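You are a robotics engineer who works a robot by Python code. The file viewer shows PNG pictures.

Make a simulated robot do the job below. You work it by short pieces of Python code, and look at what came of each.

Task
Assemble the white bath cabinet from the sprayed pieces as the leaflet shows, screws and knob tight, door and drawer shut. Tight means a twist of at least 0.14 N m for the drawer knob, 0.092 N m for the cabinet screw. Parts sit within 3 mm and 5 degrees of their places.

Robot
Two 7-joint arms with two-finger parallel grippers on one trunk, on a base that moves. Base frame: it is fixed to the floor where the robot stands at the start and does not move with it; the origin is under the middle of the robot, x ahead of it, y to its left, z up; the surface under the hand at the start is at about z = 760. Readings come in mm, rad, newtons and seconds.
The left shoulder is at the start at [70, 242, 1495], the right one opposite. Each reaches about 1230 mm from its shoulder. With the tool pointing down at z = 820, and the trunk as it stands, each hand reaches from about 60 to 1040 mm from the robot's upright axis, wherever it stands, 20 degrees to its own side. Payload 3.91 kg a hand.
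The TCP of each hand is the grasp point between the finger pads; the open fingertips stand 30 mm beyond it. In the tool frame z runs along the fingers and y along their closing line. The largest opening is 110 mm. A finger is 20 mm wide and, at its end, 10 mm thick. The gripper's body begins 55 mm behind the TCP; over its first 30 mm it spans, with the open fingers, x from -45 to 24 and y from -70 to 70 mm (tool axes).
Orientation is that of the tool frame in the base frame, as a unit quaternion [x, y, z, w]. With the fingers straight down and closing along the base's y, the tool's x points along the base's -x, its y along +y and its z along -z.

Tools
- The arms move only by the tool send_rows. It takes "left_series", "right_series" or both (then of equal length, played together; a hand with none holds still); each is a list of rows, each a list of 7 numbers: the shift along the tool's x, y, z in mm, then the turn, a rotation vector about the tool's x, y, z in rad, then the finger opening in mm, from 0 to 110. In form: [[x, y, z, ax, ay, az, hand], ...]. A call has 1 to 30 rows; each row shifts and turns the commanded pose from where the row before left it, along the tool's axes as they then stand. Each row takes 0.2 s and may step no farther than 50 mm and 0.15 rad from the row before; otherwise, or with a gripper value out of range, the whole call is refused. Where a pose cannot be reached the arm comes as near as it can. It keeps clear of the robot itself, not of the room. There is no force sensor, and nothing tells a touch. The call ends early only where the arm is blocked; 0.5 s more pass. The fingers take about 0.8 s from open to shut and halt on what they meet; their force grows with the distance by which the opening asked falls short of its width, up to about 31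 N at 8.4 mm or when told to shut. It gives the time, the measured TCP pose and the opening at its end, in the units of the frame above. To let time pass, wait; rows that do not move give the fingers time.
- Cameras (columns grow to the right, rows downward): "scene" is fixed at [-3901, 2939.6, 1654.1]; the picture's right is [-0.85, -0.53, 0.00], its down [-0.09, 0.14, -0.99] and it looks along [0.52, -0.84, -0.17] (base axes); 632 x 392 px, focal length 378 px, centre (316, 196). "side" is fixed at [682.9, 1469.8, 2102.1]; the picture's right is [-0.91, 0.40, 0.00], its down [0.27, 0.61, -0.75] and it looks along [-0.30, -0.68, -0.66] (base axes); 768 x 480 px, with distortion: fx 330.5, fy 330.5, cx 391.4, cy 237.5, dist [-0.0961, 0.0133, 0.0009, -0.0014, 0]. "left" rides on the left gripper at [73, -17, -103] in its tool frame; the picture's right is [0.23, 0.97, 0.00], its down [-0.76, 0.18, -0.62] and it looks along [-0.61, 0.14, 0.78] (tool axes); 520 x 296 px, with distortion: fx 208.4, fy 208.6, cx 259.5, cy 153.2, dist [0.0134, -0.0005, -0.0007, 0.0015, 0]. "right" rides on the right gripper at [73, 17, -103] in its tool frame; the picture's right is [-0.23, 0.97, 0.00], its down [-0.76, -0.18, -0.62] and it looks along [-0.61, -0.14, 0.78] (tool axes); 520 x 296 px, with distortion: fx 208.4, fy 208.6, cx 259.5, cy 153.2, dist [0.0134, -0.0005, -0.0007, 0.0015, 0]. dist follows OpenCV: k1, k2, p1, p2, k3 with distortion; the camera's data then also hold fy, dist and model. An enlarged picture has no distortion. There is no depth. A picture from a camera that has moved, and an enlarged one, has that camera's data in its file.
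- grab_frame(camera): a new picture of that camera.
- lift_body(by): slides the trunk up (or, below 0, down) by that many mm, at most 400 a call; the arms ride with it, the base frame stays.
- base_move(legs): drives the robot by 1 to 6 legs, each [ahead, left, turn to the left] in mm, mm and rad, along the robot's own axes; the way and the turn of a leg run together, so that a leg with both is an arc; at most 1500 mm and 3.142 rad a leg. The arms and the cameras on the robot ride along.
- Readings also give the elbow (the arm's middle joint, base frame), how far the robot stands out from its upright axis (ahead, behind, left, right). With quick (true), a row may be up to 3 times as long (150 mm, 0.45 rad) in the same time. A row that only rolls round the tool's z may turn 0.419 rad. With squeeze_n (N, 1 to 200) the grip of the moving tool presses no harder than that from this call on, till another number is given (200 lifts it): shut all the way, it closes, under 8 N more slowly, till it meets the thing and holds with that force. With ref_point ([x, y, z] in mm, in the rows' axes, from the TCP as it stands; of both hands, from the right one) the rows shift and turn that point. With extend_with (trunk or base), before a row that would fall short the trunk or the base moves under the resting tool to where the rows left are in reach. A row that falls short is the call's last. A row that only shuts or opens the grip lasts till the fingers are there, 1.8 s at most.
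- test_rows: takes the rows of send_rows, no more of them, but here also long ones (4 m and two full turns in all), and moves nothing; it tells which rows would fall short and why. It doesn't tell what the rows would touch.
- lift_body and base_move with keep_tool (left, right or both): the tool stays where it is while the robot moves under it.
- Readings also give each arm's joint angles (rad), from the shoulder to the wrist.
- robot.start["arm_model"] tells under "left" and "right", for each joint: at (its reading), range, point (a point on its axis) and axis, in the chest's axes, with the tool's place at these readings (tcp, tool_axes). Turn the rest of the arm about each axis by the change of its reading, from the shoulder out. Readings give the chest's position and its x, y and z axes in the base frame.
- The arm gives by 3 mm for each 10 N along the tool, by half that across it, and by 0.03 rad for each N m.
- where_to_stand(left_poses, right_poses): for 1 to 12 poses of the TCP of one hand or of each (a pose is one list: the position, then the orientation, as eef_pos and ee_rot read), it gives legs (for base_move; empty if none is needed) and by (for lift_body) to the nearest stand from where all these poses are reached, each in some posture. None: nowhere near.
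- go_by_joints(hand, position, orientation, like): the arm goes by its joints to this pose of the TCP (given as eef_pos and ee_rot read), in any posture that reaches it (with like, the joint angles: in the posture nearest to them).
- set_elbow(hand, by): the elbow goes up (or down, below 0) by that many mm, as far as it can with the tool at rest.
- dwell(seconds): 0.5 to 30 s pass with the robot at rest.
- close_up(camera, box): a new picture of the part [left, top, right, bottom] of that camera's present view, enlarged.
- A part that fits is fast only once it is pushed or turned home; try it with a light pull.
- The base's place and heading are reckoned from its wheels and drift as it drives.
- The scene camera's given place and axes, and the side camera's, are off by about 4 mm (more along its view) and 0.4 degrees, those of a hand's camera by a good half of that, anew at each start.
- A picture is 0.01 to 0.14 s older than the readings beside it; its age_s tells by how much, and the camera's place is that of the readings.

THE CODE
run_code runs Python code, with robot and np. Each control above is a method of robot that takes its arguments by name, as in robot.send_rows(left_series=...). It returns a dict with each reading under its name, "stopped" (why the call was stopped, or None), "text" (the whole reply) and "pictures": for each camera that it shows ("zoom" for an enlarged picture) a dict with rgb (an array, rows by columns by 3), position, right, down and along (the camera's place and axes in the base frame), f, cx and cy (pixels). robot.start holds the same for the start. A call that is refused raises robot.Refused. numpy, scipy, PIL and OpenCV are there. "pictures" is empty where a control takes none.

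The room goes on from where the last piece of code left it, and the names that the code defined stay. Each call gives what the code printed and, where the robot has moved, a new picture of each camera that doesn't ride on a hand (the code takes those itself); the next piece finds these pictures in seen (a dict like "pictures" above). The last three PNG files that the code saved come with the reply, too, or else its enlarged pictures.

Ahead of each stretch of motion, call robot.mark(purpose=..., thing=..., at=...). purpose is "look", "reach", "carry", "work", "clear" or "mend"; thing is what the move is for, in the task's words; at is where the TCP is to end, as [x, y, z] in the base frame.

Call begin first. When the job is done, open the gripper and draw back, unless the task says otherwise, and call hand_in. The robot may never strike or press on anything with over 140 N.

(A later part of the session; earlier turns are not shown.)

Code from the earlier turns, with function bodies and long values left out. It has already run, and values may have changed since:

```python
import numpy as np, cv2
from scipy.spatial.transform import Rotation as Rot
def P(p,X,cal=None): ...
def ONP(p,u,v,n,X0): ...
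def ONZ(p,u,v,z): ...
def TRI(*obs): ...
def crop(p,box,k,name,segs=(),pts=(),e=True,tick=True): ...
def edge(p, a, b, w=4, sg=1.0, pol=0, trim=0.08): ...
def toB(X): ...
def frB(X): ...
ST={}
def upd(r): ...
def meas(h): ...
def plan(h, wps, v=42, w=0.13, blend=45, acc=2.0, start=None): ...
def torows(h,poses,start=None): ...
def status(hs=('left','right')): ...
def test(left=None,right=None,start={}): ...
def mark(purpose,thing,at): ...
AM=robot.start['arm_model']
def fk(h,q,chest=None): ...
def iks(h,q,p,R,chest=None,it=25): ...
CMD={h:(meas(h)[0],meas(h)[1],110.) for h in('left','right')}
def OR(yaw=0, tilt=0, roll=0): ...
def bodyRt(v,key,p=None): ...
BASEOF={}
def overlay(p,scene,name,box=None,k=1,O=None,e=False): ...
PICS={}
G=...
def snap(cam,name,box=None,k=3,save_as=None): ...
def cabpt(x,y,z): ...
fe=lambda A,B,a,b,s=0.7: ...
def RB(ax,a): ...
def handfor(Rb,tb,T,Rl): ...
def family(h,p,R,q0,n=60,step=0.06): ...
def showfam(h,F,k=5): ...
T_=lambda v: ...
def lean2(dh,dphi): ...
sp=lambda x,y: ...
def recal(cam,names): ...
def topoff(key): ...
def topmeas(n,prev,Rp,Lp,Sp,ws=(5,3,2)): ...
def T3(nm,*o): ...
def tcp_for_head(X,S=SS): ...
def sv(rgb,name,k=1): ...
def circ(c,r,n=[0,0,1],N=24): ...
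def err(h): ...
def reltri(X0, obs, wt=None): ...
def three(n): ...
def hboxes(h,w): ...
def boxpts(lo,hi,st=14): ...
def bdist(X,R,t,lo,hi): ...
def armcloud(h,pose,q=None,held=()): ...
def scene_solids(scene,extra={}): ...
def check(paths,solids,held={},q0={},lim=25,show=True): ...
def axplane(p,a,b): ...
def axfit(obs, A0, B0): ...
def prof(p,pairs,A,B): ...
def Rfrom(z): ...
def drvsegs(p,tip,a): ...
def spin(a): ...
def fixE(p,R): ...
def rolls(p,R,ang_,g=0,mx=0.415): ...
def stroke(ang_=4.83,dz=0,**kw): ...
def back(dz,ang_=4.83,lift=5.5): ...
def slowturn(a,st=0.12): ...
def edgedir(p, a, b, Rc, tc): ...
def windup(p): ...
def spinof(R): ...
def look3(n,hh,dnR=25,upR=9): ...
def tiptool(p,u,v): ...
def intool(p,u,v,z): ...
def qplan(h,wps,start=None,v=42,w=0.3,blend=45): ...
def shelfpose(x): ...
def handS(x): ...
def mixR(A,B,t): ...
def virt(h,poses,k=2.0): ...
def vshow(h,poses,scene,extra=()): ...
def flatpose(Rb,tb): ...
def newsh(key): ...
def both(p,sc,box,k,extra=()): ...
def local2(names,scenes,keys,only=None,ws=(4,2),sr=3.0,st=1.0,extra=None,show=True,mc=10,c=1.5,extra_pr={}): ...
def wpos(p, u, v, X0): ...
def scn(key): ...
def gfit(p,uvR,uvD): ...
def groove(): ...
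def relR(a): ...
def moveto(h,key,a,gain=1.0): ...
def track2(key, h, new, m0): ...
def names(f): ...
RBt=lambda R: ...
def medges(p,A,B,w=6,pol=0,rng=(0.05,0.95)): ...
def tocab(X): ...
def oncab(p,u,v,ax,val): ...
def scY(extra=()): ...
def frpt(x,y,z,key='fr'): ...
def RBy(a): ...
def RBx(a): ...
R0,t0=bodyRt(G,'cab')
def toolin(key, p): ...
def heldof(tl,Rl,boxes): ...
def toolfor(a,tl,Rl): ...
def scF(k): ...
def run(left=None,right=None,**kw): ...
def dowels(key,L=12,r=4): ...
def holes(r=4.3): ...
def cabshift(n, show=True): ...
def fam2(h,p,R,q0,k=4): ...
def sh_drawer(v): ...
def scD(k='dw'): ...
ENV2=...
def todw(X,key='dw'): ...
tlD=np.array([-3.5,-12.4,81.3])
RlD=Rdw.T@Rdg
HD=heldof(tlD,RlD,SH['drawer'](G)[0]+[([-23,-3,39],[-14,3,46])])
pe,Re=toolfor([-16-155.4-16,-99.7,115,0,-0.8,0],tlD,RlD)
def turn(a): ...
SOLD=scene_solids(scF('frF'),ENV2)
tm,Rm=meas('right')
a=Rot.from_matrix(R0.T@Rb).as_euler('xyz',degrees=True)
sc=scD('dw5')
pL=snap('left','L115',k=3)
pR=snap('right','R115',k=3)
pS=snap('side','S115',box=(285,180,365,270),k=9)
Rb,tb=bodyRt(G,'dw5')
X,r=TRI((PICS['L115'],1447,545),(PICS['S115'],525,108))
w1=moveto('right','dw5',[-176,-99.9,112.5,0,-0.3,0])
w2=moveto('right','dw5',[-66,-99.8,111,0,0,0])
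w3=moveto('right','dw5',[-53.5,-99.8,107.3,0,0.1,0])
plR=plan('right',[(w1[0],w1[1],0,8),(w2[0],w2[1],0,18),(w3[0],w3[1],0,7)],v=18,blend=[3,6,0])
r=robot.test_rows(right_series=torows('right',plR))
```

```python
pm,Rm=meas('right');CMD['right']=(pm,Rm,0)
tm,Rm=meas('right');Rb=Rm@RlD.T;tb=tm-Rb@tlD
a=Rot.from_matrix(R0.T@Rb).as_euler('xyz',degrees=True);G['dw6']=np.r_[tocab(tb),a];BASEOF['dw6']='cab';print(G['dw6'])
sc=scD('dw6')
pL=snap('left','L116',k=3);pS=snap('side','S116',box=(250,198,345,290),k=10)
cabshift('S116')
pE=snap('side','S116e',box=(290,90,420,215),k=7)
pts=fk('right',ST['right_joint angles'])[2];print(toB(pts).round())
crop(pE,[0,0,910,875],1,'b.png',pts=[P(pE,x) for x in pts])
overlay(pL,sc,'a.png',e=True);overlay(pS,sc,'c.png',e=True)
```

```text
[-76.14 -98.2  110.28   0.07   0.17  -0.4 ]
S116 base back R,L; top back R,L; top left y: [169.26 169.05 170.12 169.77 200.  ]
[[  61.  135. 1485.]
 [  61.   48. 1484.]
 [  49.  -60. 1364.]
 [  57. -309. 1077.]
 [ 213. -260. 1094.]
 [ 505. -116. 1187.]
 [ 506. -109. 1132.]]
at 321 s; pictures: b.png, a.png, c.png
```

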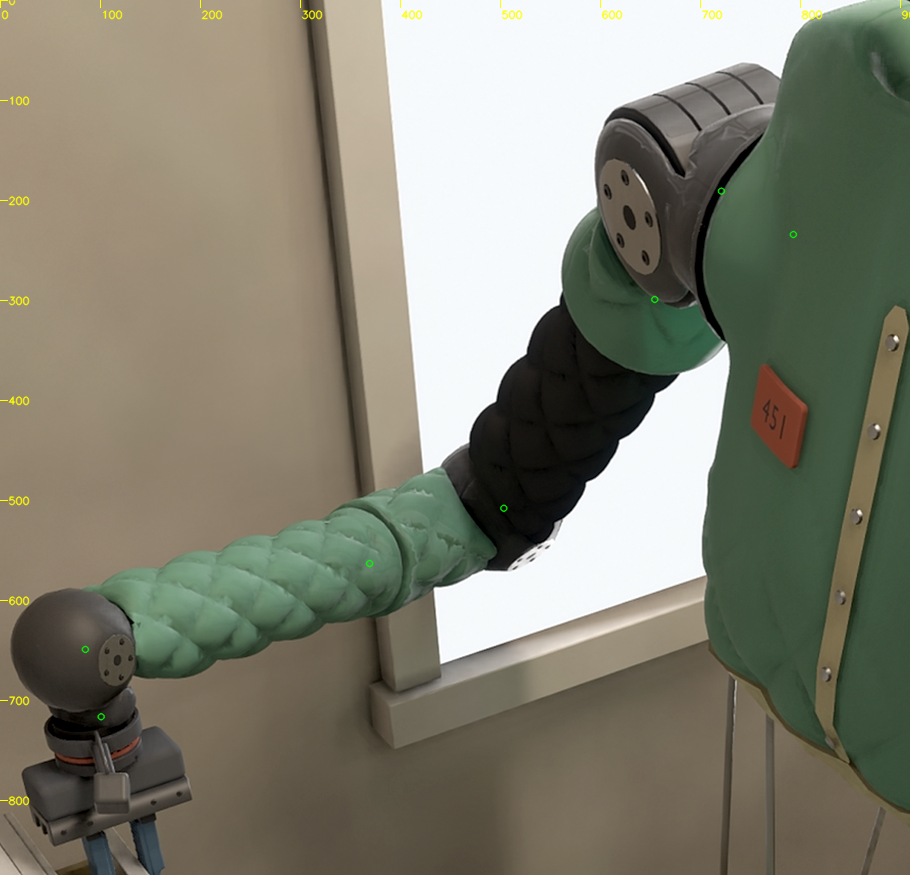

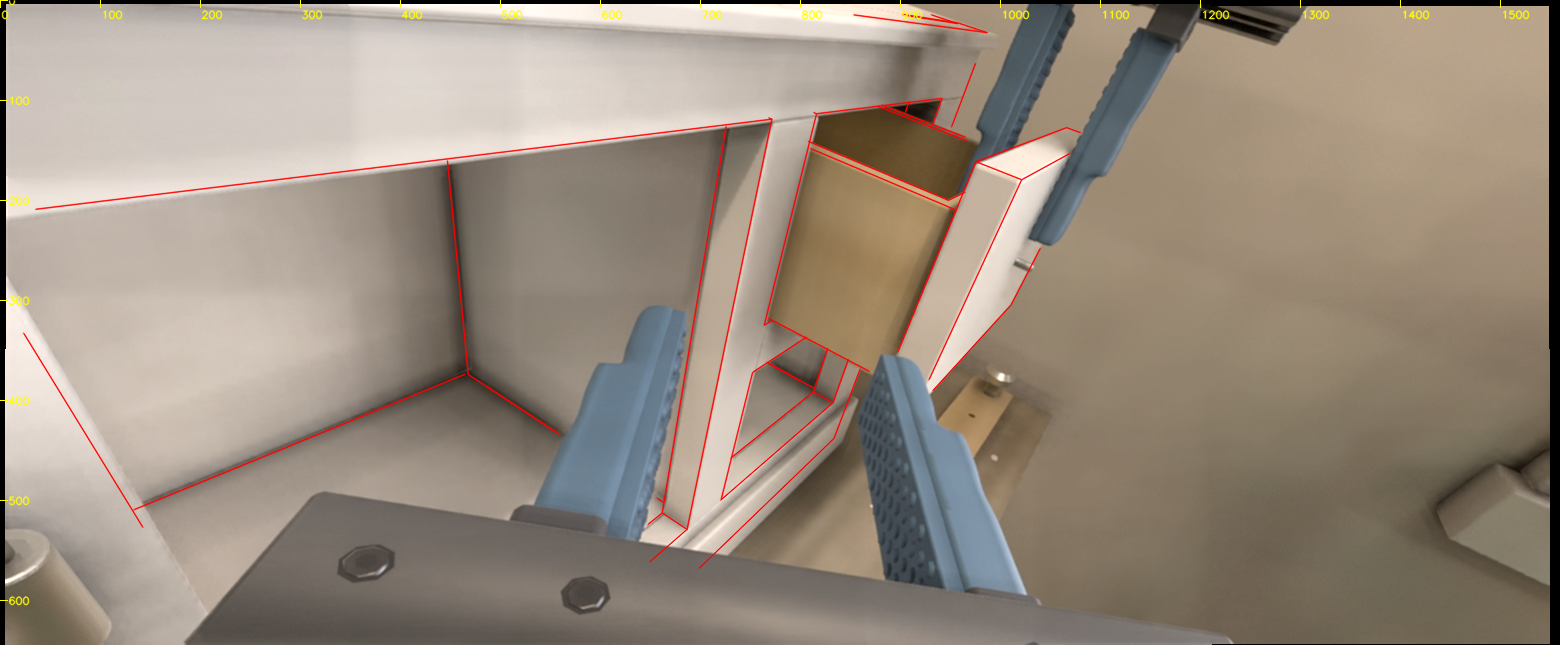

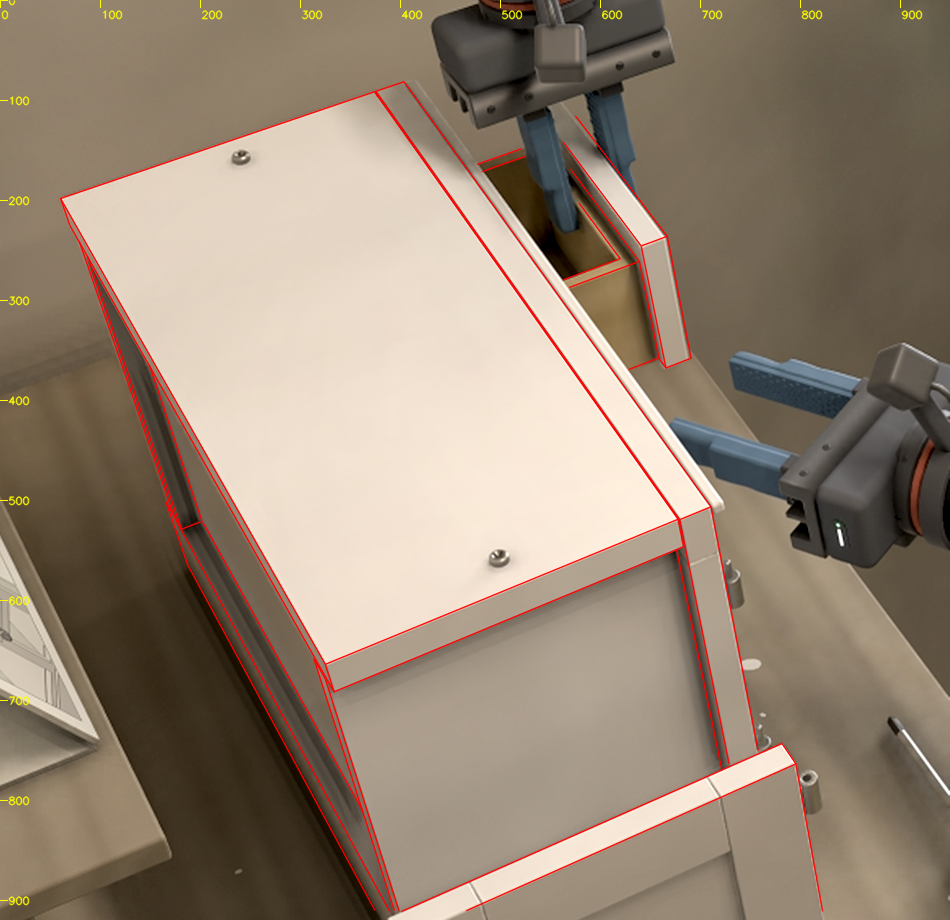

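```python
mark('mend','drawer',CMD['right'][0])
r=robot.set_elbow(hand='right',by=-65);upd(r);print(r['stopped']);status(['right'])
print(toB(fk('right',ST['right_joint angles'])[2][3]).round())
pL=snap('left','L117',k=3);pR=snap('right','R117',k=3);pS=snap('side','S117',box=(250,198,345,290),k=10)
u=local2(['L117','R117','S117'],[sc]*3,{'dw6':[2,2,2,0.6,1,1]},ws=(6,4,2))
overlay(pL,sc,'a.png',box=[720,20,1320,450],k=2,e=True);overlay(pR,sc,'b.png',e=True)
```

```text
None
right pos [ 522.7    0.4 1003.8] B [ 515.6   -85.88 1003.8 ] err [1.1 1.9 0.3] rot err mrad [-1.4 -1.6  1.2] w 23.1 q [-0.106, 0.538, 0.03, 2.152, 0.71, -1.93, 1.894] elbow [83.9, -208.7, 1031.2]
[  50. -226. 1018.]
dw6 [-74.79, -97.97, 109.79, -0.29, 0.06, -0.3] +- [0.15, 0.34, 0.18, 0.09, 0.11, 0.08]
dp_L117 [1.6, 2.89, 1.44, -0.5, 1.12, 0.96] +- [0.53, 0.93, 0.8, 0.25, 0.12, 0.14]
dp_R117 [-1.11, -0.8, -1.0, 1.77, -1.29, -0.19] +- [2.08, 2.28, 1.36, 0.29, 0.46, 0.17]
dp_S117 [0.02, -0.17, -0.41, 0.16, -0.17, 0.09] +- [0.25, 0.3, 0.26, 0.41, 0.41, 0.48]
rms 1.08 max 2.61
at 322 s; pictures: scene, side, a.png, b.png
```

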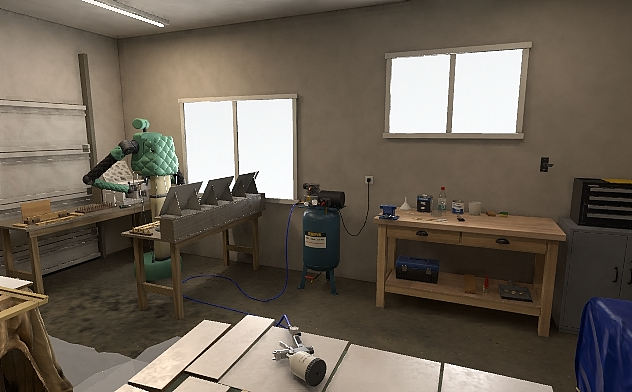

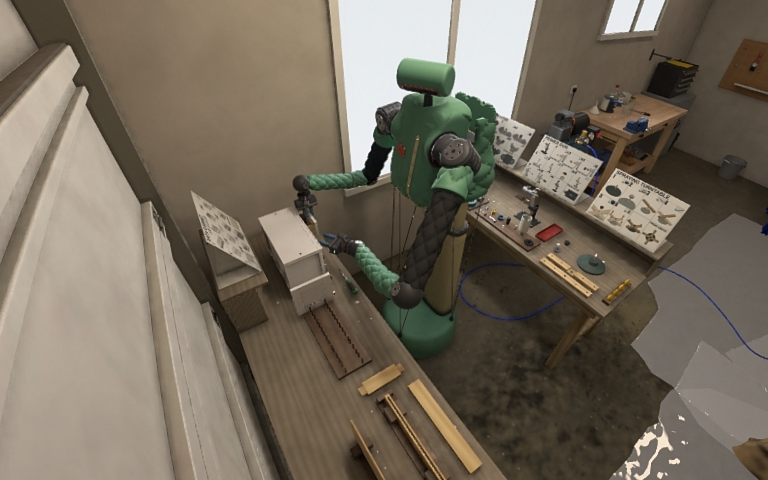

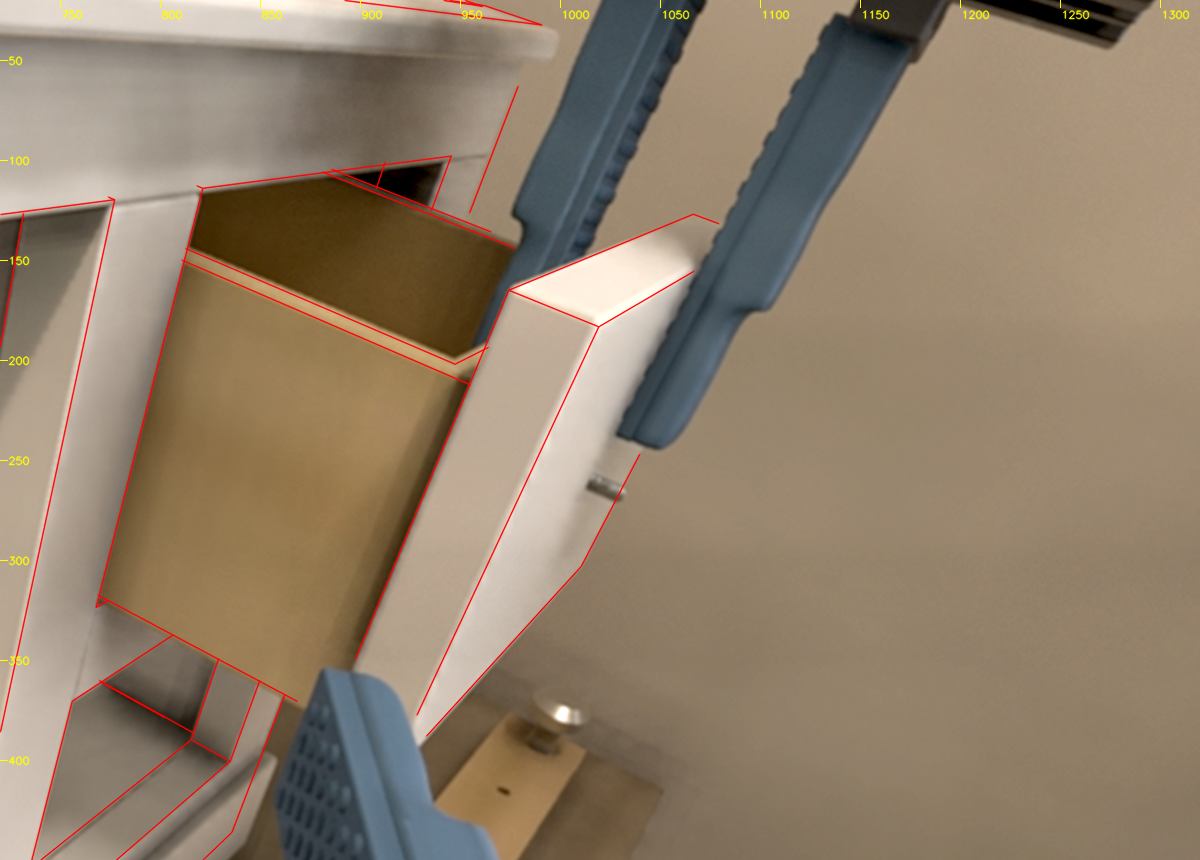

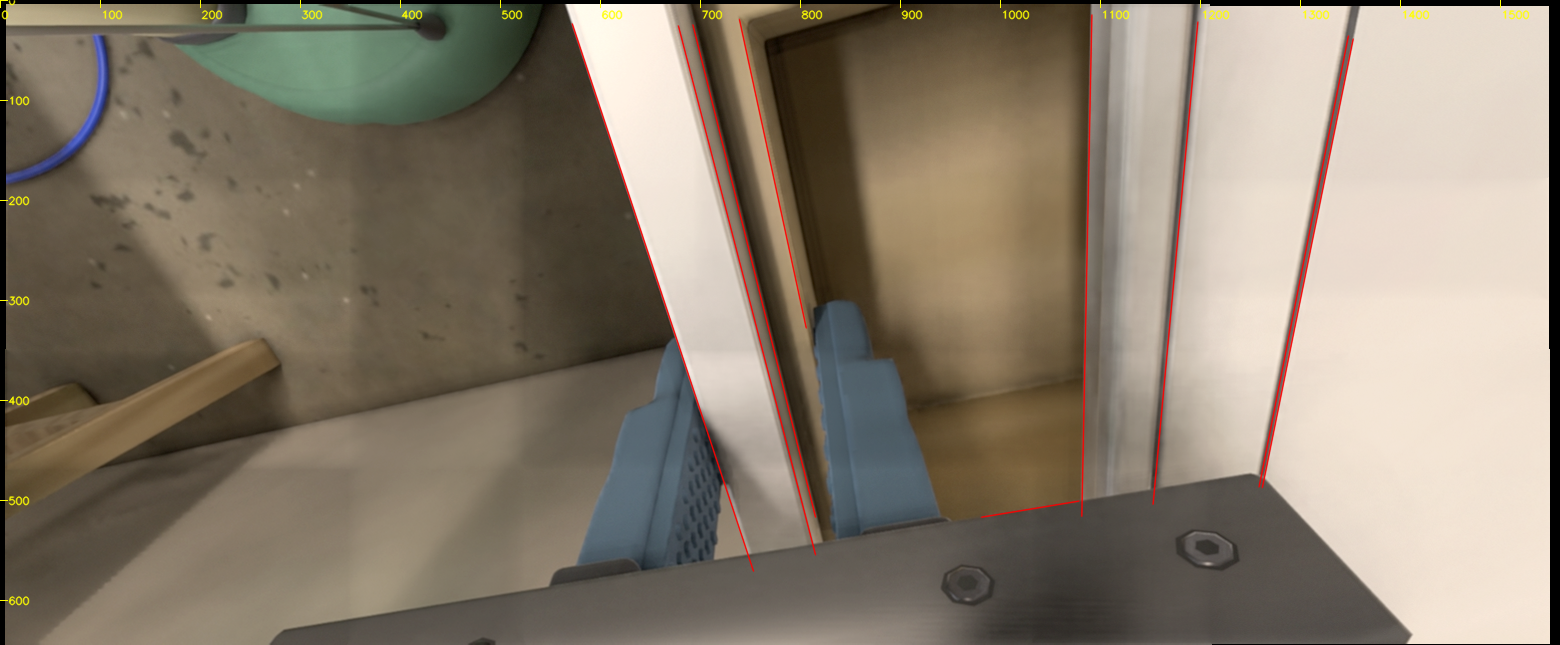

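```python
w1=moveto('right','dw6',[-62,-99.4,109.0,0,0,0]);w2=moveto('right','dw6',[-53.3,-99.6,107.4,0,0,0])
mark('carry','drawer',w2[0])
run(right=[w1,w2])
def elb(h): return toB(fk(h,ST[h+'_joint angles'])[2][3]).round()
print('elbow',elb('right'))
G['dw7']=np.array([-53.3,-99.6,107.4,0,0,0.]);BASEOF['dw7']='cab';sc=scD('dw7')
pL=snap('left','L118',k=3);pR=snap('right','R118',k=3);pS=snap('side','S118',box=(250,198,345,290),k=10)
u=local2(['L118','R118','S118'],[sc]*3,{'dw7':[2,2,2,0.6,1,1]},ws=(6,4,2))
overlay(pL,sc,'a.png',box=[720,20,1320,450],k=2,e=True);overlay(pR,sc,'b.png',e=True)
```

```text
t 322.5 rows 2
right pos [ 544.     1.  1002.3] B [ 536.7  -88.8 1002.3] err [0.89 0.81 1.26] rot err mrad [-3.1 -7.  -2.9] w 23.1 q [-0.063, 0.613, -0.037, 2.114, 0.771, -1.871, 1.95] elbow [111.7, -238.4, 1051.5]
elbow [  70. -258. 1038.]
dw7 [-52.68, -100.94, 108.89, -0.16, -0.48, -0.25] +- [0.18, 0.38, 0.19, 0.11, 0.14, 0.09]
dp_L118 [1.91, 3.69, 1.63, -0.5, 0.94, 1.07] +- [0.57, 0.97, 0.85, 0.27, 0.12, 0.14]
dp_R118 [0.88, 1.35, -0.32, 1.28, 0.21, 0.79] +- [2.5, 2.39, 1.3, 0.3, 0.99, 0.22]
dp_S118 [-0.01, -0.18, -0.29, 0.11, -0.1, 0.09] +- [0.26, 0.31, 0.26, 0.41, 0.43, 0.48]
rms 1.09 max 2.24
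at 323 s; pictures: scene, side, a.png, b.png
```

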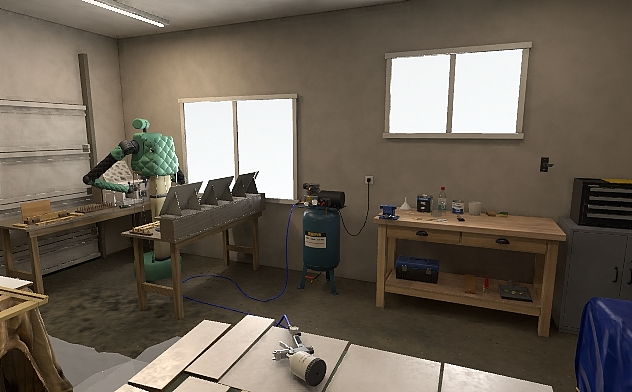

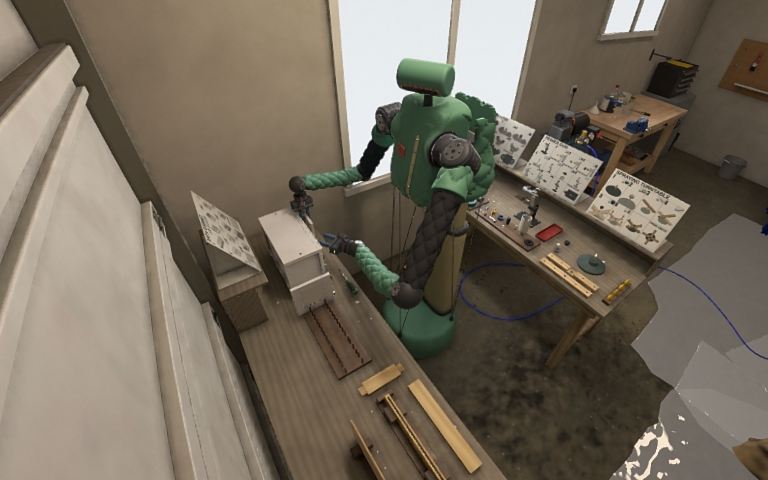

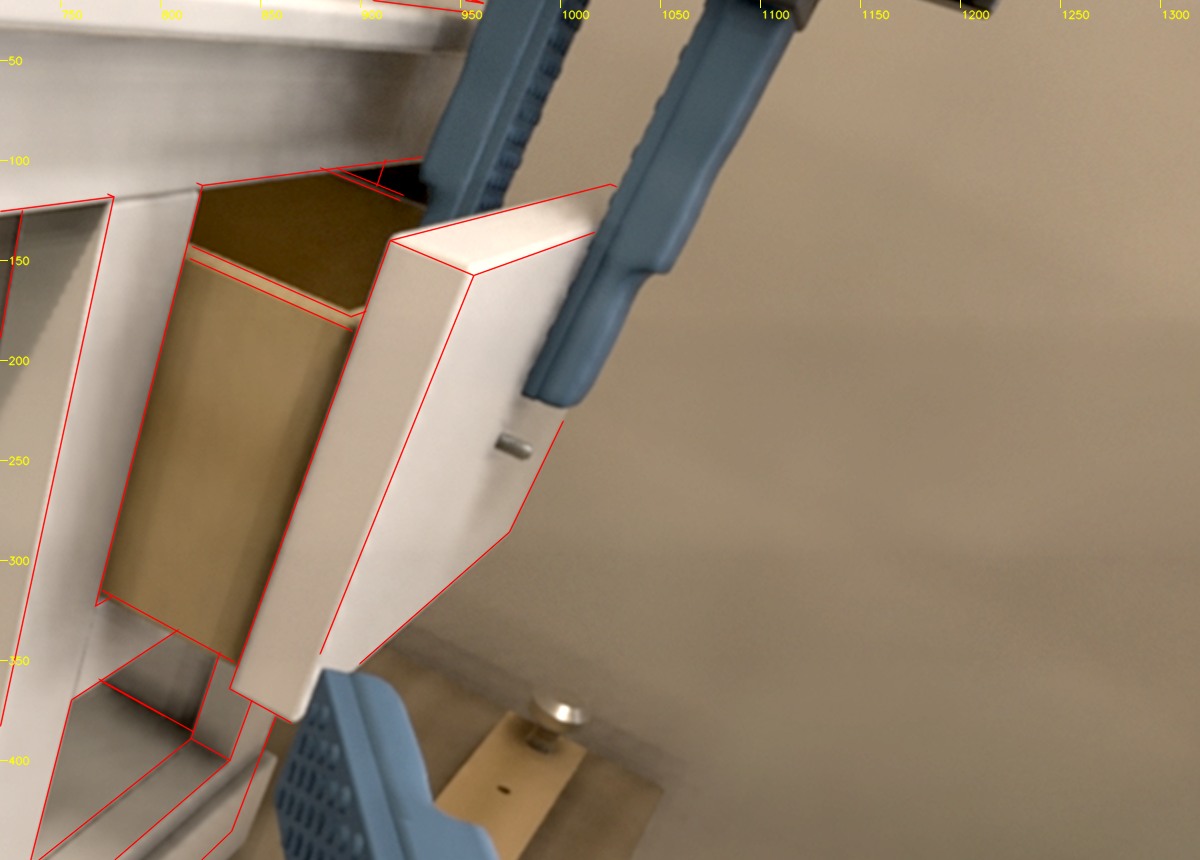

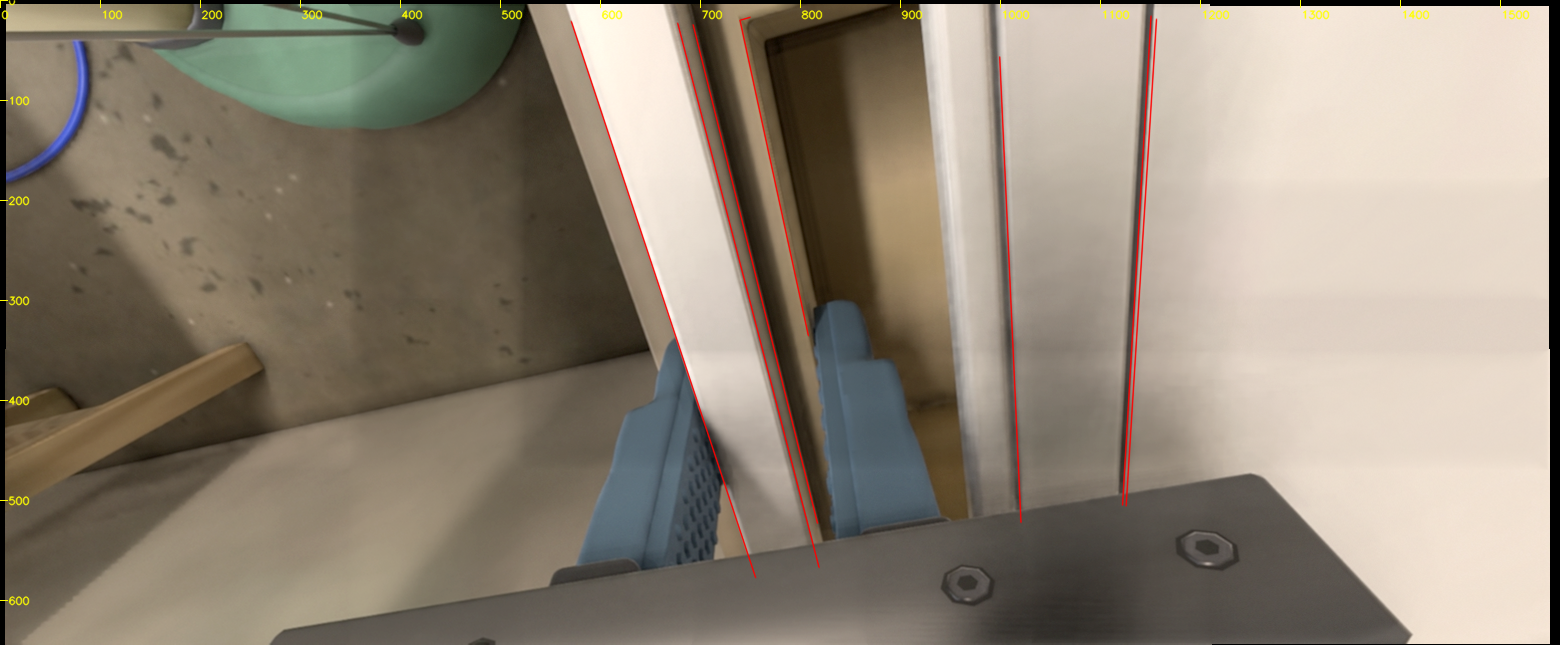

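```python
p,R,g=CMD['right']
mark('clear','drawer',p+[0,0,45])
run(right=[(p-R0[:,0]*1.8+[0,0,-0.8],R,30)])
print('elbow',elb('right'))
r=robot.set_elbow(hand='right',by=-50);upd(r);print(r['stopped']);status(['right']);print('elbow',elb('right'))
pL=snap('left','L119',k=3);pR=snap('right','R119',k=3)
G['dw8']=np.array(G['dw7']).copy();BASEOF['dw8']='cab';sc=scD('dw8')
u=local2(['L119','R119'],[sc]*2,{'dw8':[2,2,2,0.6,1,1]},ws=(6,4,2))
overlay(pL,sc,'a.png',box=[720,20,1320,450],k=2,e=True);overlay(pR,sc,'b.png',e=True)
```

```text
t 324.0 rows 1
right pos [540.7  -1.1 999.8] B [533.1  -90.33 999.8 ] err [-0.64 -0.98 -0.44] rot err mrad [-7.9 -0.3 -2.5] w 30.2 q [-0.068, 0.639, -0.056, 2.112, 0.787, -1.85, 1.969] elbow [112.6, -247.5, 1055.3]
elbow [  67. -269. 1046.]
None
right pos [540.7  -0.9 999.9] B [533.14 -90.13 999.9 ] err [-0.64 -0.78 -0.34] rot err mrad [-0.8 -1.1 -2.6] w 30.2 q [-0.066, 0.445, 0.075, 2.11, 0.634, -1.986, 1.801] elbow [93.4, -162.5, 1008.8]
elbow [  65. -182.  995.]
dw8 [-52.57, -100.85, 109.56, -0.45, -0.56, -0.19] +- [0.21, 0.62, 0.19, 0.1, 0.15, 0.1]
dp_L119 [-1.9, 5.8, 3.67, -0.42, 0.78, 1.0] +- [0.57, 0.94, 0.91, 0.3, 0.14, 0.14]
dp_R119 [0.53, 0.16, 0.22, -0.53, -0.12, 1.56] +- [2.58, 2.64, 1.59, 0.3, 0.99, 0.34]
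rms 1.16 max 2.65
at 325 s; pictures: scene, side, a.png, b.png
```

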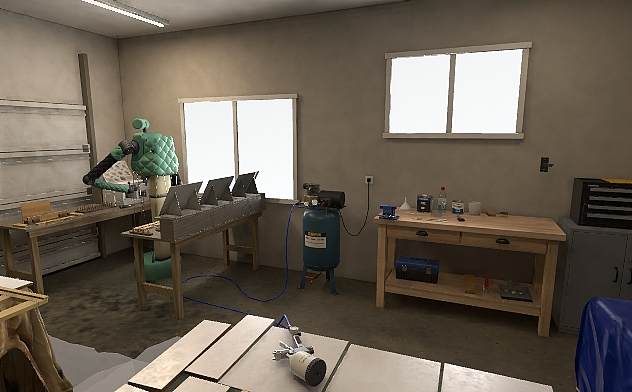

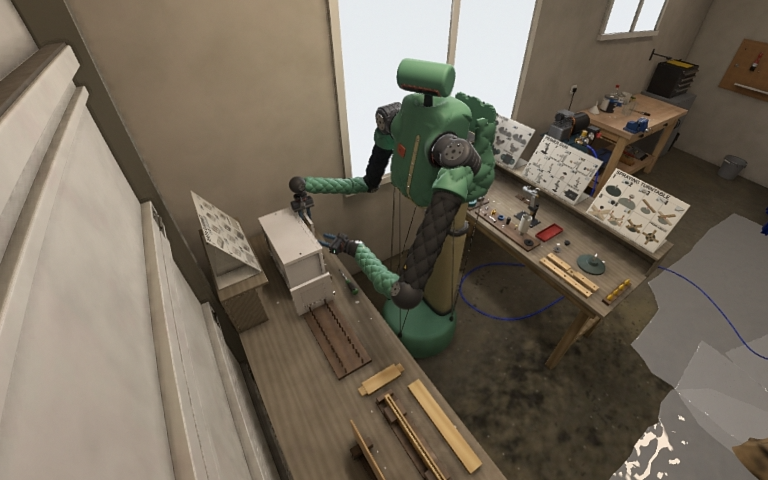

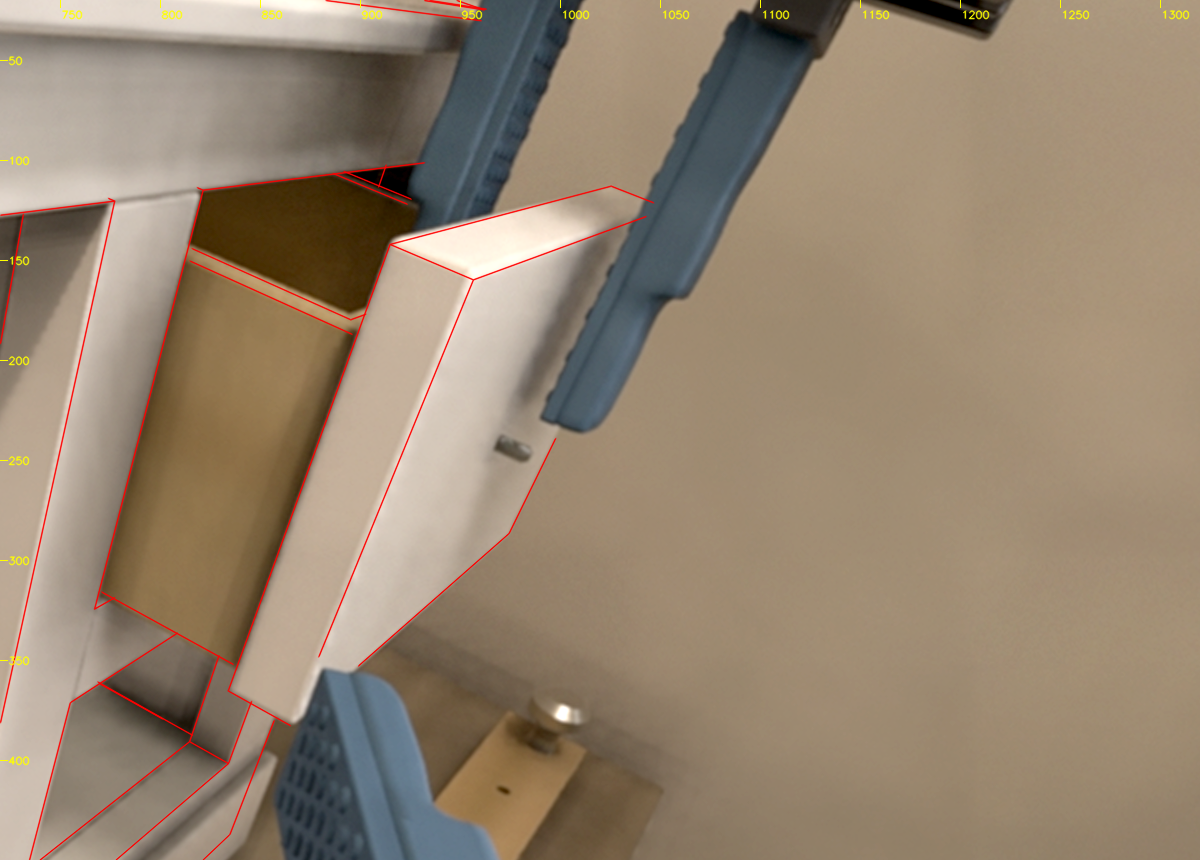

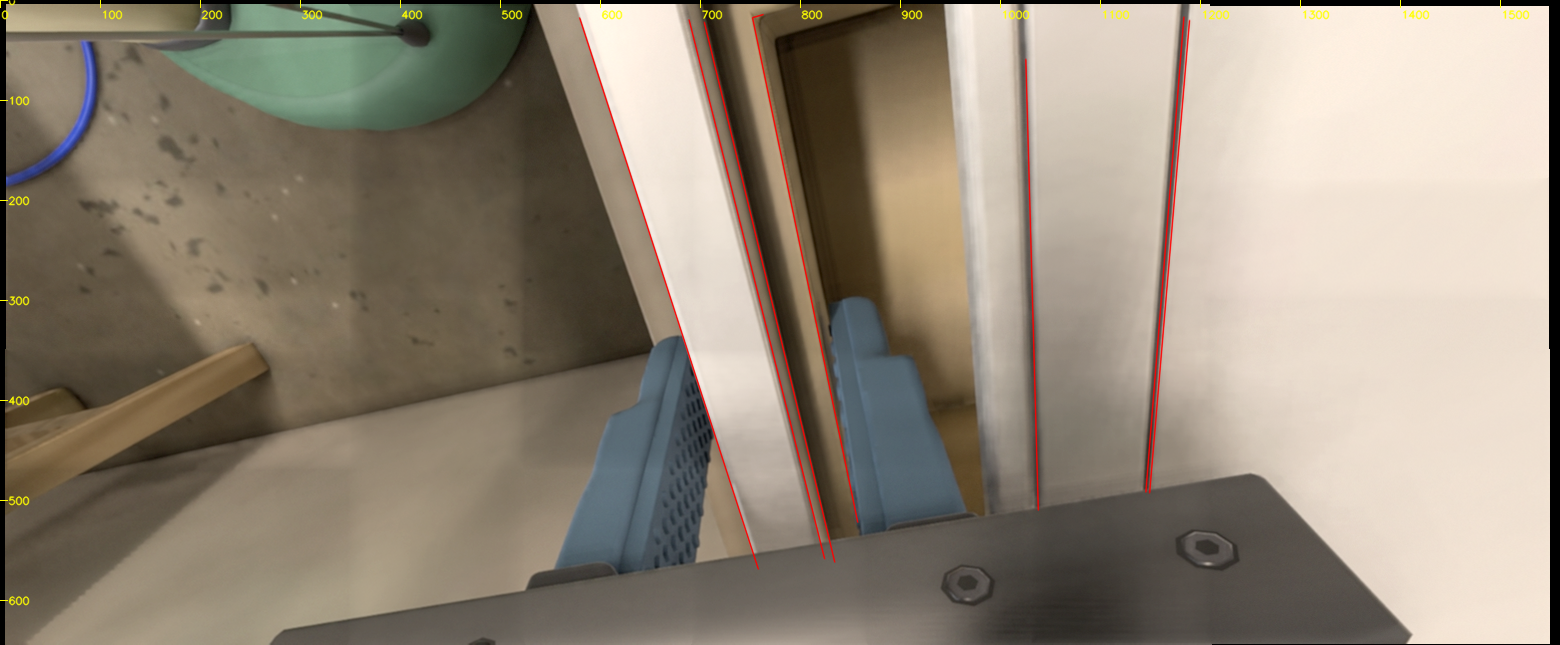

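```python
for n,(a,b) in (('R119',((150,452),(640,355))),('R115',((150,456),(650,351))),('R117',((110,465),(650,348)))):
    p=PICS[n];a2,b2,r=edge(p,a,b,6);print(n,round(r,2),toB(ONZ(p,*a2,0)).round(),toB(ONZ(p,*b2,0)).round())
pk=snap('left','L119k',box=(310,112,355,145),k=14);crop(pk,[0,0,630,462],2,'a.png')
def nullv(h,q):
    p0,R0_,pts,ax=fk(h,q);J=np.r_[np.cross(ax,p0-pts).T/1000,ax.T*0.3];return np.linalg.svd(J)[2][-1]
def sim2(h,poses,q=None,rate=0.25,show=1):
    q=np.array(ST[h+'_joint angles'] if q is None else q,float);rg=np.array(AM[h]['range']);E=[]
    for i,(p,R,g) in enumerate(poses):
        q,e=iks(h,q,p,R)
        v=np.maximum(rg[:,0]+0.25-q,0)-np.maximum(q-(rg[:,1]-0.25),0);v[6]=0
        if np.abs(v).max()>0 and rate>0:
            n=nullv(h,q);j=np.abs(v).argmax();s=np.clip(rate*v[j]/n[j],-0.12,0.12);q,e=iks(h,q+s*n,p,R)
        E.append(toB(fk(h,q)[2][3]))
        if show and i%show==0: print(i,toB(p).round(),q.round(2),E[-1].round(),round(e,1))
    E=np.array(E);print(h,'elbow min',E.min(0).round(),'max',E.max(0).round(),'end q',q.round(2));return q
p,R,g=CMD['right']
tip=p+R[:,2]*30
def attip(tp,Rn): return tp-Rn[:,2]*30
Ra=RBy(-5)@R;Rb_=RBy(-13)@R;Rc=RBy(-21)@R
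r1=(attip(tip+frB([1.2,0,17]),Ra),Ra,30);r2=(attip(tip+frB([0,0,40]),Rb_),Rb_,32);r3=(attip(tip+frB([-8,-8,52]),Rc),Rc,34)
Rk=OR(-90,0);pkh=frB([502,-325,872])
plR=[r1,r2,r3]+plan('right',[(frB([478,-190,1005]),RBy(-22)@OR(-90,0),40),(frB([490,-290,920]),RBy(-10)@OR(-90,0),45),(pkh,Rk,45)],v=42,w=0.12,blend=[50,40,0],start=r3,acc=1.2)
q=sim2('right',plR);sim2('right',plR,rate=0,show=0)
SOLK=scene_solids(scD('dw8'),ENV2)
check({'right':plR},SOLK,lim=30)
q=sim2('right',plan('right',[(frB([502,-339.6,815]),Rk,45)],start=plR[-1],v=15),q=q)
```

```text
R119 0.08 [-842. -406.    0.] [  88. -406.    0.]
R115 0.11 [-941. -417.    0.] [  -7. -412.    0.]
R117 0.13 [-957. -410.    0.] [  83. -408.    0.]
0 [ 532.  -89. 1017.] [-0.07  0.51  0.05  2.16  0.68 -1.91  1.86] [  65. -212. 1010.] 0.0
1 [ 527.  -89. 1039.] [-0.12  0.53  0.08  2.23  0.67 -1.8   1.86] [  42. -223. 1017.] 0.0
2 [ 515.  -97. 1050.] [-0.19  0.45  0.18  2.3   0.61 -1.72  1.75] [   5. -188. 1001.] 0.0
3 [ 510. -110. 1044.] [-0.2   0.39  0.23  2.29  0.56 -1.74  1.67] [  -1. -158.  988.] 0.0
4 [ 497. -142. 1029.] [-0.23  0.33  0.31  2.28  0.51 -1.73  1.57] [ -19. -133.  980.] 0.0
5 [ 486. -175. 1011.] [-0.27  0.35  0.35  2.25  0.5  -1.68  1.53] [ -40. -142.  988.] 0.0
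6 [ 482. -207.  990.] [-0.29  0.37  0.37  2.19  0.51 -1.65  1.5 ] [ -48. -154.  994.] 0.0
7 [ 484. -237.  965.] [-0.28  0.4   0.38  2.11  0.53 -1.65  1.47] [ -43. -168.  999.] 0.0
8 [ 487. -266.  940.] [-0.26  0.43  0.38  2.03  0.54 -1.66  1.44] [ -34. -183. 1004.] 0.0
9 [ 492. -293.  913.] [-0.24  0.46  0.37  1.93  0.54 -1.68  1.42] [ -18. -199. 1010.] 0.0
10 [ 499. -316.  884.] [-0.19  0.5   0.33  1.82  0.54 -1.71  1.4 ] [   4. -214. 1015.] 0.0
11 [ 502. -325.  872.] [-0.17  0.51  0.31  1.77  0.54 -1.73  1.4 ] [  15. -220. 1017.] 0.0
right elbow min [ -48. -223.  980.] max [  65. -133. 1017.] end q [-0.17  0.51  0.31  1.77  0.54 -1.73  1.4 ]
right elbow min [ -61. -263.  994.] max [  66. -178. 1046.] end q [-0.21  0.61  0.24  1.77  0.63 -1.66  1.49]
right N 12 end q [-0.21  0.61  0.24  1.77  0.63 -1.66  1.49] elbowB [   5. -263. 1046.] ikerr 0.0 margins {6: 0.05}
   near ('right', 'hand', 'frF') (8.6, 0)
   near ('right', 'hand', 'dw8') (0.0, 4)
   near ('right', 'wrist', 'wall') (26.0, 11)
0 [ 502. -326.  868.] [-0.17  0.51  0.31  1.76  0.53 -1.72  1.39] [  15. -219. 1017.] 0.0
1 [ 502. -329.  858.] [-0.17  0.51  0.31  1.74  0.53 -1.7   1.39] [  15. -218. 1016.] 0.0
2 [ 502. -332.  844.] [-0.17  0.5   0.3   1.71  0.53 -1.67  1.37] [  15. -217. 1015.] 0.0
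3 [ 502. -336.  829.] [-0.17  0.5   0.3   1.68  0.52 -1.65  1.36] [  16. -215. 1014.] 0.0
4 [ 502. -339.  819.] [-0.17  0.5   0.29  1.66  0.52 -1.63  1.36] [  17. -214. 1013.] 0.0
5 [ 502. -340.  815.] [-0.17  0.5   0.29  1.65  0.52 -1.62  1.35] [  18. -213. 1013.] 0.0
right elbow min [  15. -219. 1013.] max [  18. -213. 1017.] end q [-0.17  0.5   0.29  1.65  0.52 -1.62  1.35]
at 325 s; pictures: a.png
```

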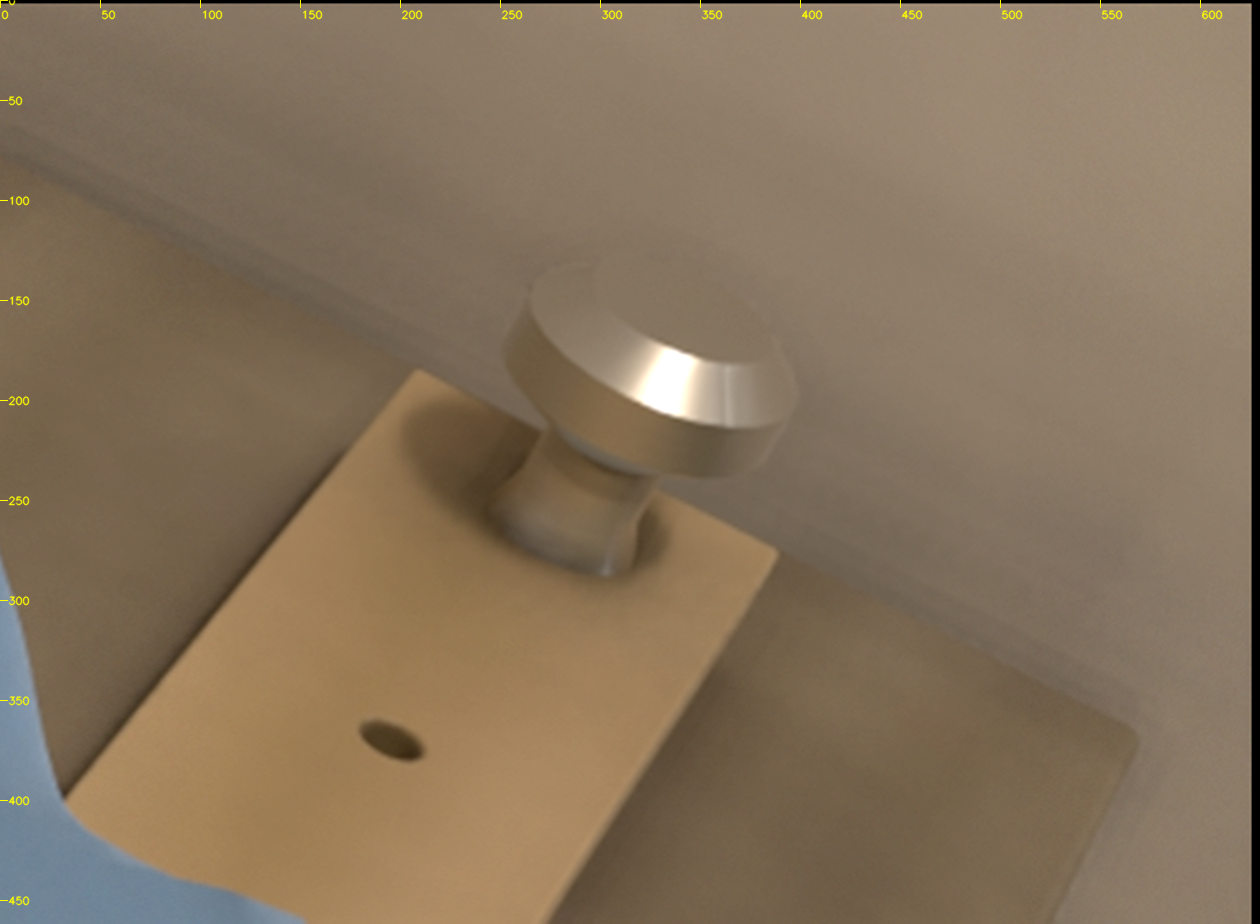

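```python
def sim2(h,poses,q=None,rate=0.25,show=1):
    q=np.array(ST[h+'_joint angles'] if q is None else q,float);rg=np.array(AM[h]['range']);E=[]
    for i,(p,R,g) in enumerate(poses):
        q,e=iks(h,q,p,R)
        v=np.maximum(rg[:,0]+0.25-q,0)-np.maximum(q-(rg[:,1]-0.25),0);v[6]=0;v[3]=0
        if np.abs(v).max()>0 and rate>0:
            n=nullv(h,q);j=np.abs(v).argmax();s=np.clip(rate*v[j]/n[j],-0.12,0.12);q,e=iks(h,q+s*n,p,R)
        E.append(toB(fk(h,q)[2][3]))
        if show and i%show==0: print(i,toB(p).round(),q.round(2),E[-1].round(),round(e,1))
    E=np.array(E);print(h,'elbow min',E.min(0).round(),'max',E.max(0).round(),'end q',q.round(2));return q
r3=(attip(tip+frB([-10,-6,54]),Rc),Rc,34)
pmid=frB([478,-190,1040]);Rmid=RBy(-28)@OR(-90,0)
plR=[r1,r2,r3]+plan('right',[(pmid,Rmid,40),(frB([488,-280,930]),RBy(-14)@OR(-90,0),45),(pkh,Rk,45)],v=42,w=0.12,blend=[35,40,0],start=r3,acc=1.2)
q=sim2('right',plR);sim2('right',plR,rate=0,show=0)
# left push
Rpl=OR(-42,86,180)
lead=max([np.array([x,y,29.5]) for x in(-9,9) for y in(-8,8)],key=lambda v:(Rpl@v)@R0[:,0]);print(lead)
yP,zP=-70,140
pl0=cabpt(-52.6-14.6-10,yP,zP)-Rpl@lead;pl1=cabpt(-16.4-14.6+1.0,yP,zP)-Rpl@lead
plL=[CMD['left']]*2+plan('left',[(pl0-frB([8,-25,0]),Rpl,0),(pl0,Rpl,0,20),(pl1,Rpl,0,7)],v=30,blend=[15,4,0])
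print(len(plL),len(plR),toB(pl0),toB(pl1))
check({'right':plR,'left':plL},SOLK,lim=30)
sim2('left',plL,show=0)
```

```text
0 [ 532.  -89. 1017.] [-0.07  0.51  0.05  2.16  0.68 -1.91  1.86] [  65. -212. 1010.] 0.0
1 [ 527.  -89. 1039.] [-0.12  0.53  0.08  2.23  0.67 -1.8   1.86] [  42. -223. 1017.] 0.0
2 [ 513.  -95. 1052.] [-0.2   0.52  0.14  2.3   0.64 -1.68  1.82] [   2. -221. 1019.] 0.0
3 [ 507. -111. 1050.] [-0.24  0.53  0.17  2.31  0.63 -1.64  1.8 ] [ -13. -226. 1024.] 0.0
4 [ 493. -149. 1045.] [-0.31  0.54  0.25  2.31  0.61 -1.56  1.76] [ -48. -234. 1036.] 0.0
5 [ 482. -187. 1035.] [-0.38  0.55  0.31  2.29  0.61 -1.49  1.71] [ -76. -238. 1047.] 0.0
6 [ 481. -217. 1007.] [-0.39  0.57  0.33  2.22  0.62 -1.47  1.68] [ -79. -247. 1053.] 0.0
7 [ 484. -243.  975.] [-0.38  0.59  0.32  2.13  0.65 -1.48  1.64] [ -72. -257. 1058.] 0.0
8 [ 487. -269.  943.] [-0.36  0.62  0.3   2.04  0.67 -1.49  1.61] [ -60. -267. 1062.] 0.0
9 [ 493. -294.  912.] [-0.32  0.65  0.26  1.93  0.68 -1.53  1.59] [ -38. -281. 1067.] 0.0
10 [ 499. -316.  883.] [-0.26  0.68  0.2   1.82  0.7  -1.58  1.57] [ -10. -292. 1071.] 0.0
11 [ 502. -325.  872.] [-0.23  0.69  0.18  1.77  0.7  -1.61  1.56] [   2. -296. 1072.] 0.0
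right elbow min [ -79. -296. 1010.] max [  65. -212. 1072.] end q [-0.23  0.69  0.18  1.77  0.7  -1.61  1.56]
right elbow min [ -72. -264.  994.] max [  66. -177. 1046.] end q [-0.21  0.61  0.24  1.77  0.63 -1.66  1.49]
[ 9.  -8.  29.5]
16 12 [488.46 -32.7  945.01] [535.65 -32.3  945.02]
right N 12 end q [-0.21  0.61  0.24  1.77  0.63 -1.66  1.49] elbowB [   5. -264. 1046.] ikerr 0.0 margins {6: 0.05}
left N 16 end q [ 0.76  0.14 -1.8   1.64 -0.91 -0.96 -1.36] elbowB [ 430.  576. 1090.] ikerr 0.0 margins {}
   near ('right', 'hand', 'frF') (8.6, 0)
   near ('right', 'hand', 'dw8') (2.0, 0)
   near ('left', 'hand', 'dw8') (-7.3, 13)
   near ('right', 'wrist', 'wall') (26.0, 11)
   near ('left', 'hand', 'frF') (17.5, 15)
left elbow min [ 413.  576. 1076.] max [ 441.  735. 1153.] end q [ 0.76  0.14 -1.8   1.64 -0.91 -0.96 -1.36]
at 325 s; pictures: none, as the robot has not moved
```

```python
pkh=frB([496,-272,905]);Rkh=RBy(-9)@OR(-90,0)
plR=[r1,r2,r3]+plan('right',[(pmid,Rmid,40),(pkh,Rkh,45)],v=36,w=0.10,blend=[35,0],start=r3,acc=1.2)
q=sim2('right',plR,show=0)
check({'right':plR,'left':plL},SOLK,lim=20)
r=test(left=plL,right=plR);assert 'every row is in reach' in r['text']
mark('work','drawer',pl1)
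run(left=plL,right=plR);print('elbow',elb('right'))
G['dwF']=np.array([-16.6,-100.5,109,0,0,0.]);BASEOF['dwF']='cab';sc=scD('dwF')
pL=snap('left','L120',k=3);pR=snap('right','R120',k=3);pS=snap('side','S120',box=(250,198,345,290),k=10)
cabshift('S120')
overlay(pL,sc,'a.png',e=True);overlay(pR,sc,'b.png',e=True);overlay(pS,sc,'c.png',e=True)
```

```text
right elbow min [ -78. -271. 1010.] max [  65. -212. 1059.] end q [-0.3   0.63  0.22  1.94  0.65 -1.54  1.61]
right N 12 end q [-0.27  0.54  0.27  1.94  0.6  -1.6   1.54] elbowB [ -29. -235. 1033.] ikerr 0.0 margins {6: 0.05}
left N 16 end q [ 0.76  0.14 -1.8   1.64 -0.91 -0.96 -1.36] elbowB [ 430.  576. 1090.] ikerr 0.0 margins {}
   near ('right', 'hand', 'frF') (8.6, 0)
   near ('right', 'hand', 'dw8') (2.0, 0)
   near ('left', 'hand', 'dw8') (-7.3, 13)
   near ('left', 'hand', 'frF') (17.5, 15)
test 16 every row is in reach
t 328.7 rows 16
left pos [531.4  54.6 943.7] B [533.12 -33.86 943.7 ] err [-2.24 -1.96 -1.32] rot err mrad [-5.3  1.  -0.5] w 0.0 q [0.744, 0.136, -1.801, 1.632, -0.934, -0.962, -1.354] elbow [323.3, 643.3, 1092.2]
right pos [ 535.5 -187.   907.3] B [ 497.29 -272.82  907.3 ] err [ 1.41 -0.59  2.3 ] rot err mrad [ 4.1 -1.7  0.7] w 44.2 q [-0.318, 0.642, 0.216, 1.941, 0.667, -1.511, 1.625] elbow [9.8, -272.7, 1075.0]
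elbow [ -40. -280. 1062.]
S120 base back R,L; top back R,L; top left y: [169.36 169.13 170.16 169.78 199.96]
at 329 s; pictures: scene, side, a.png, b.png, c.png
```

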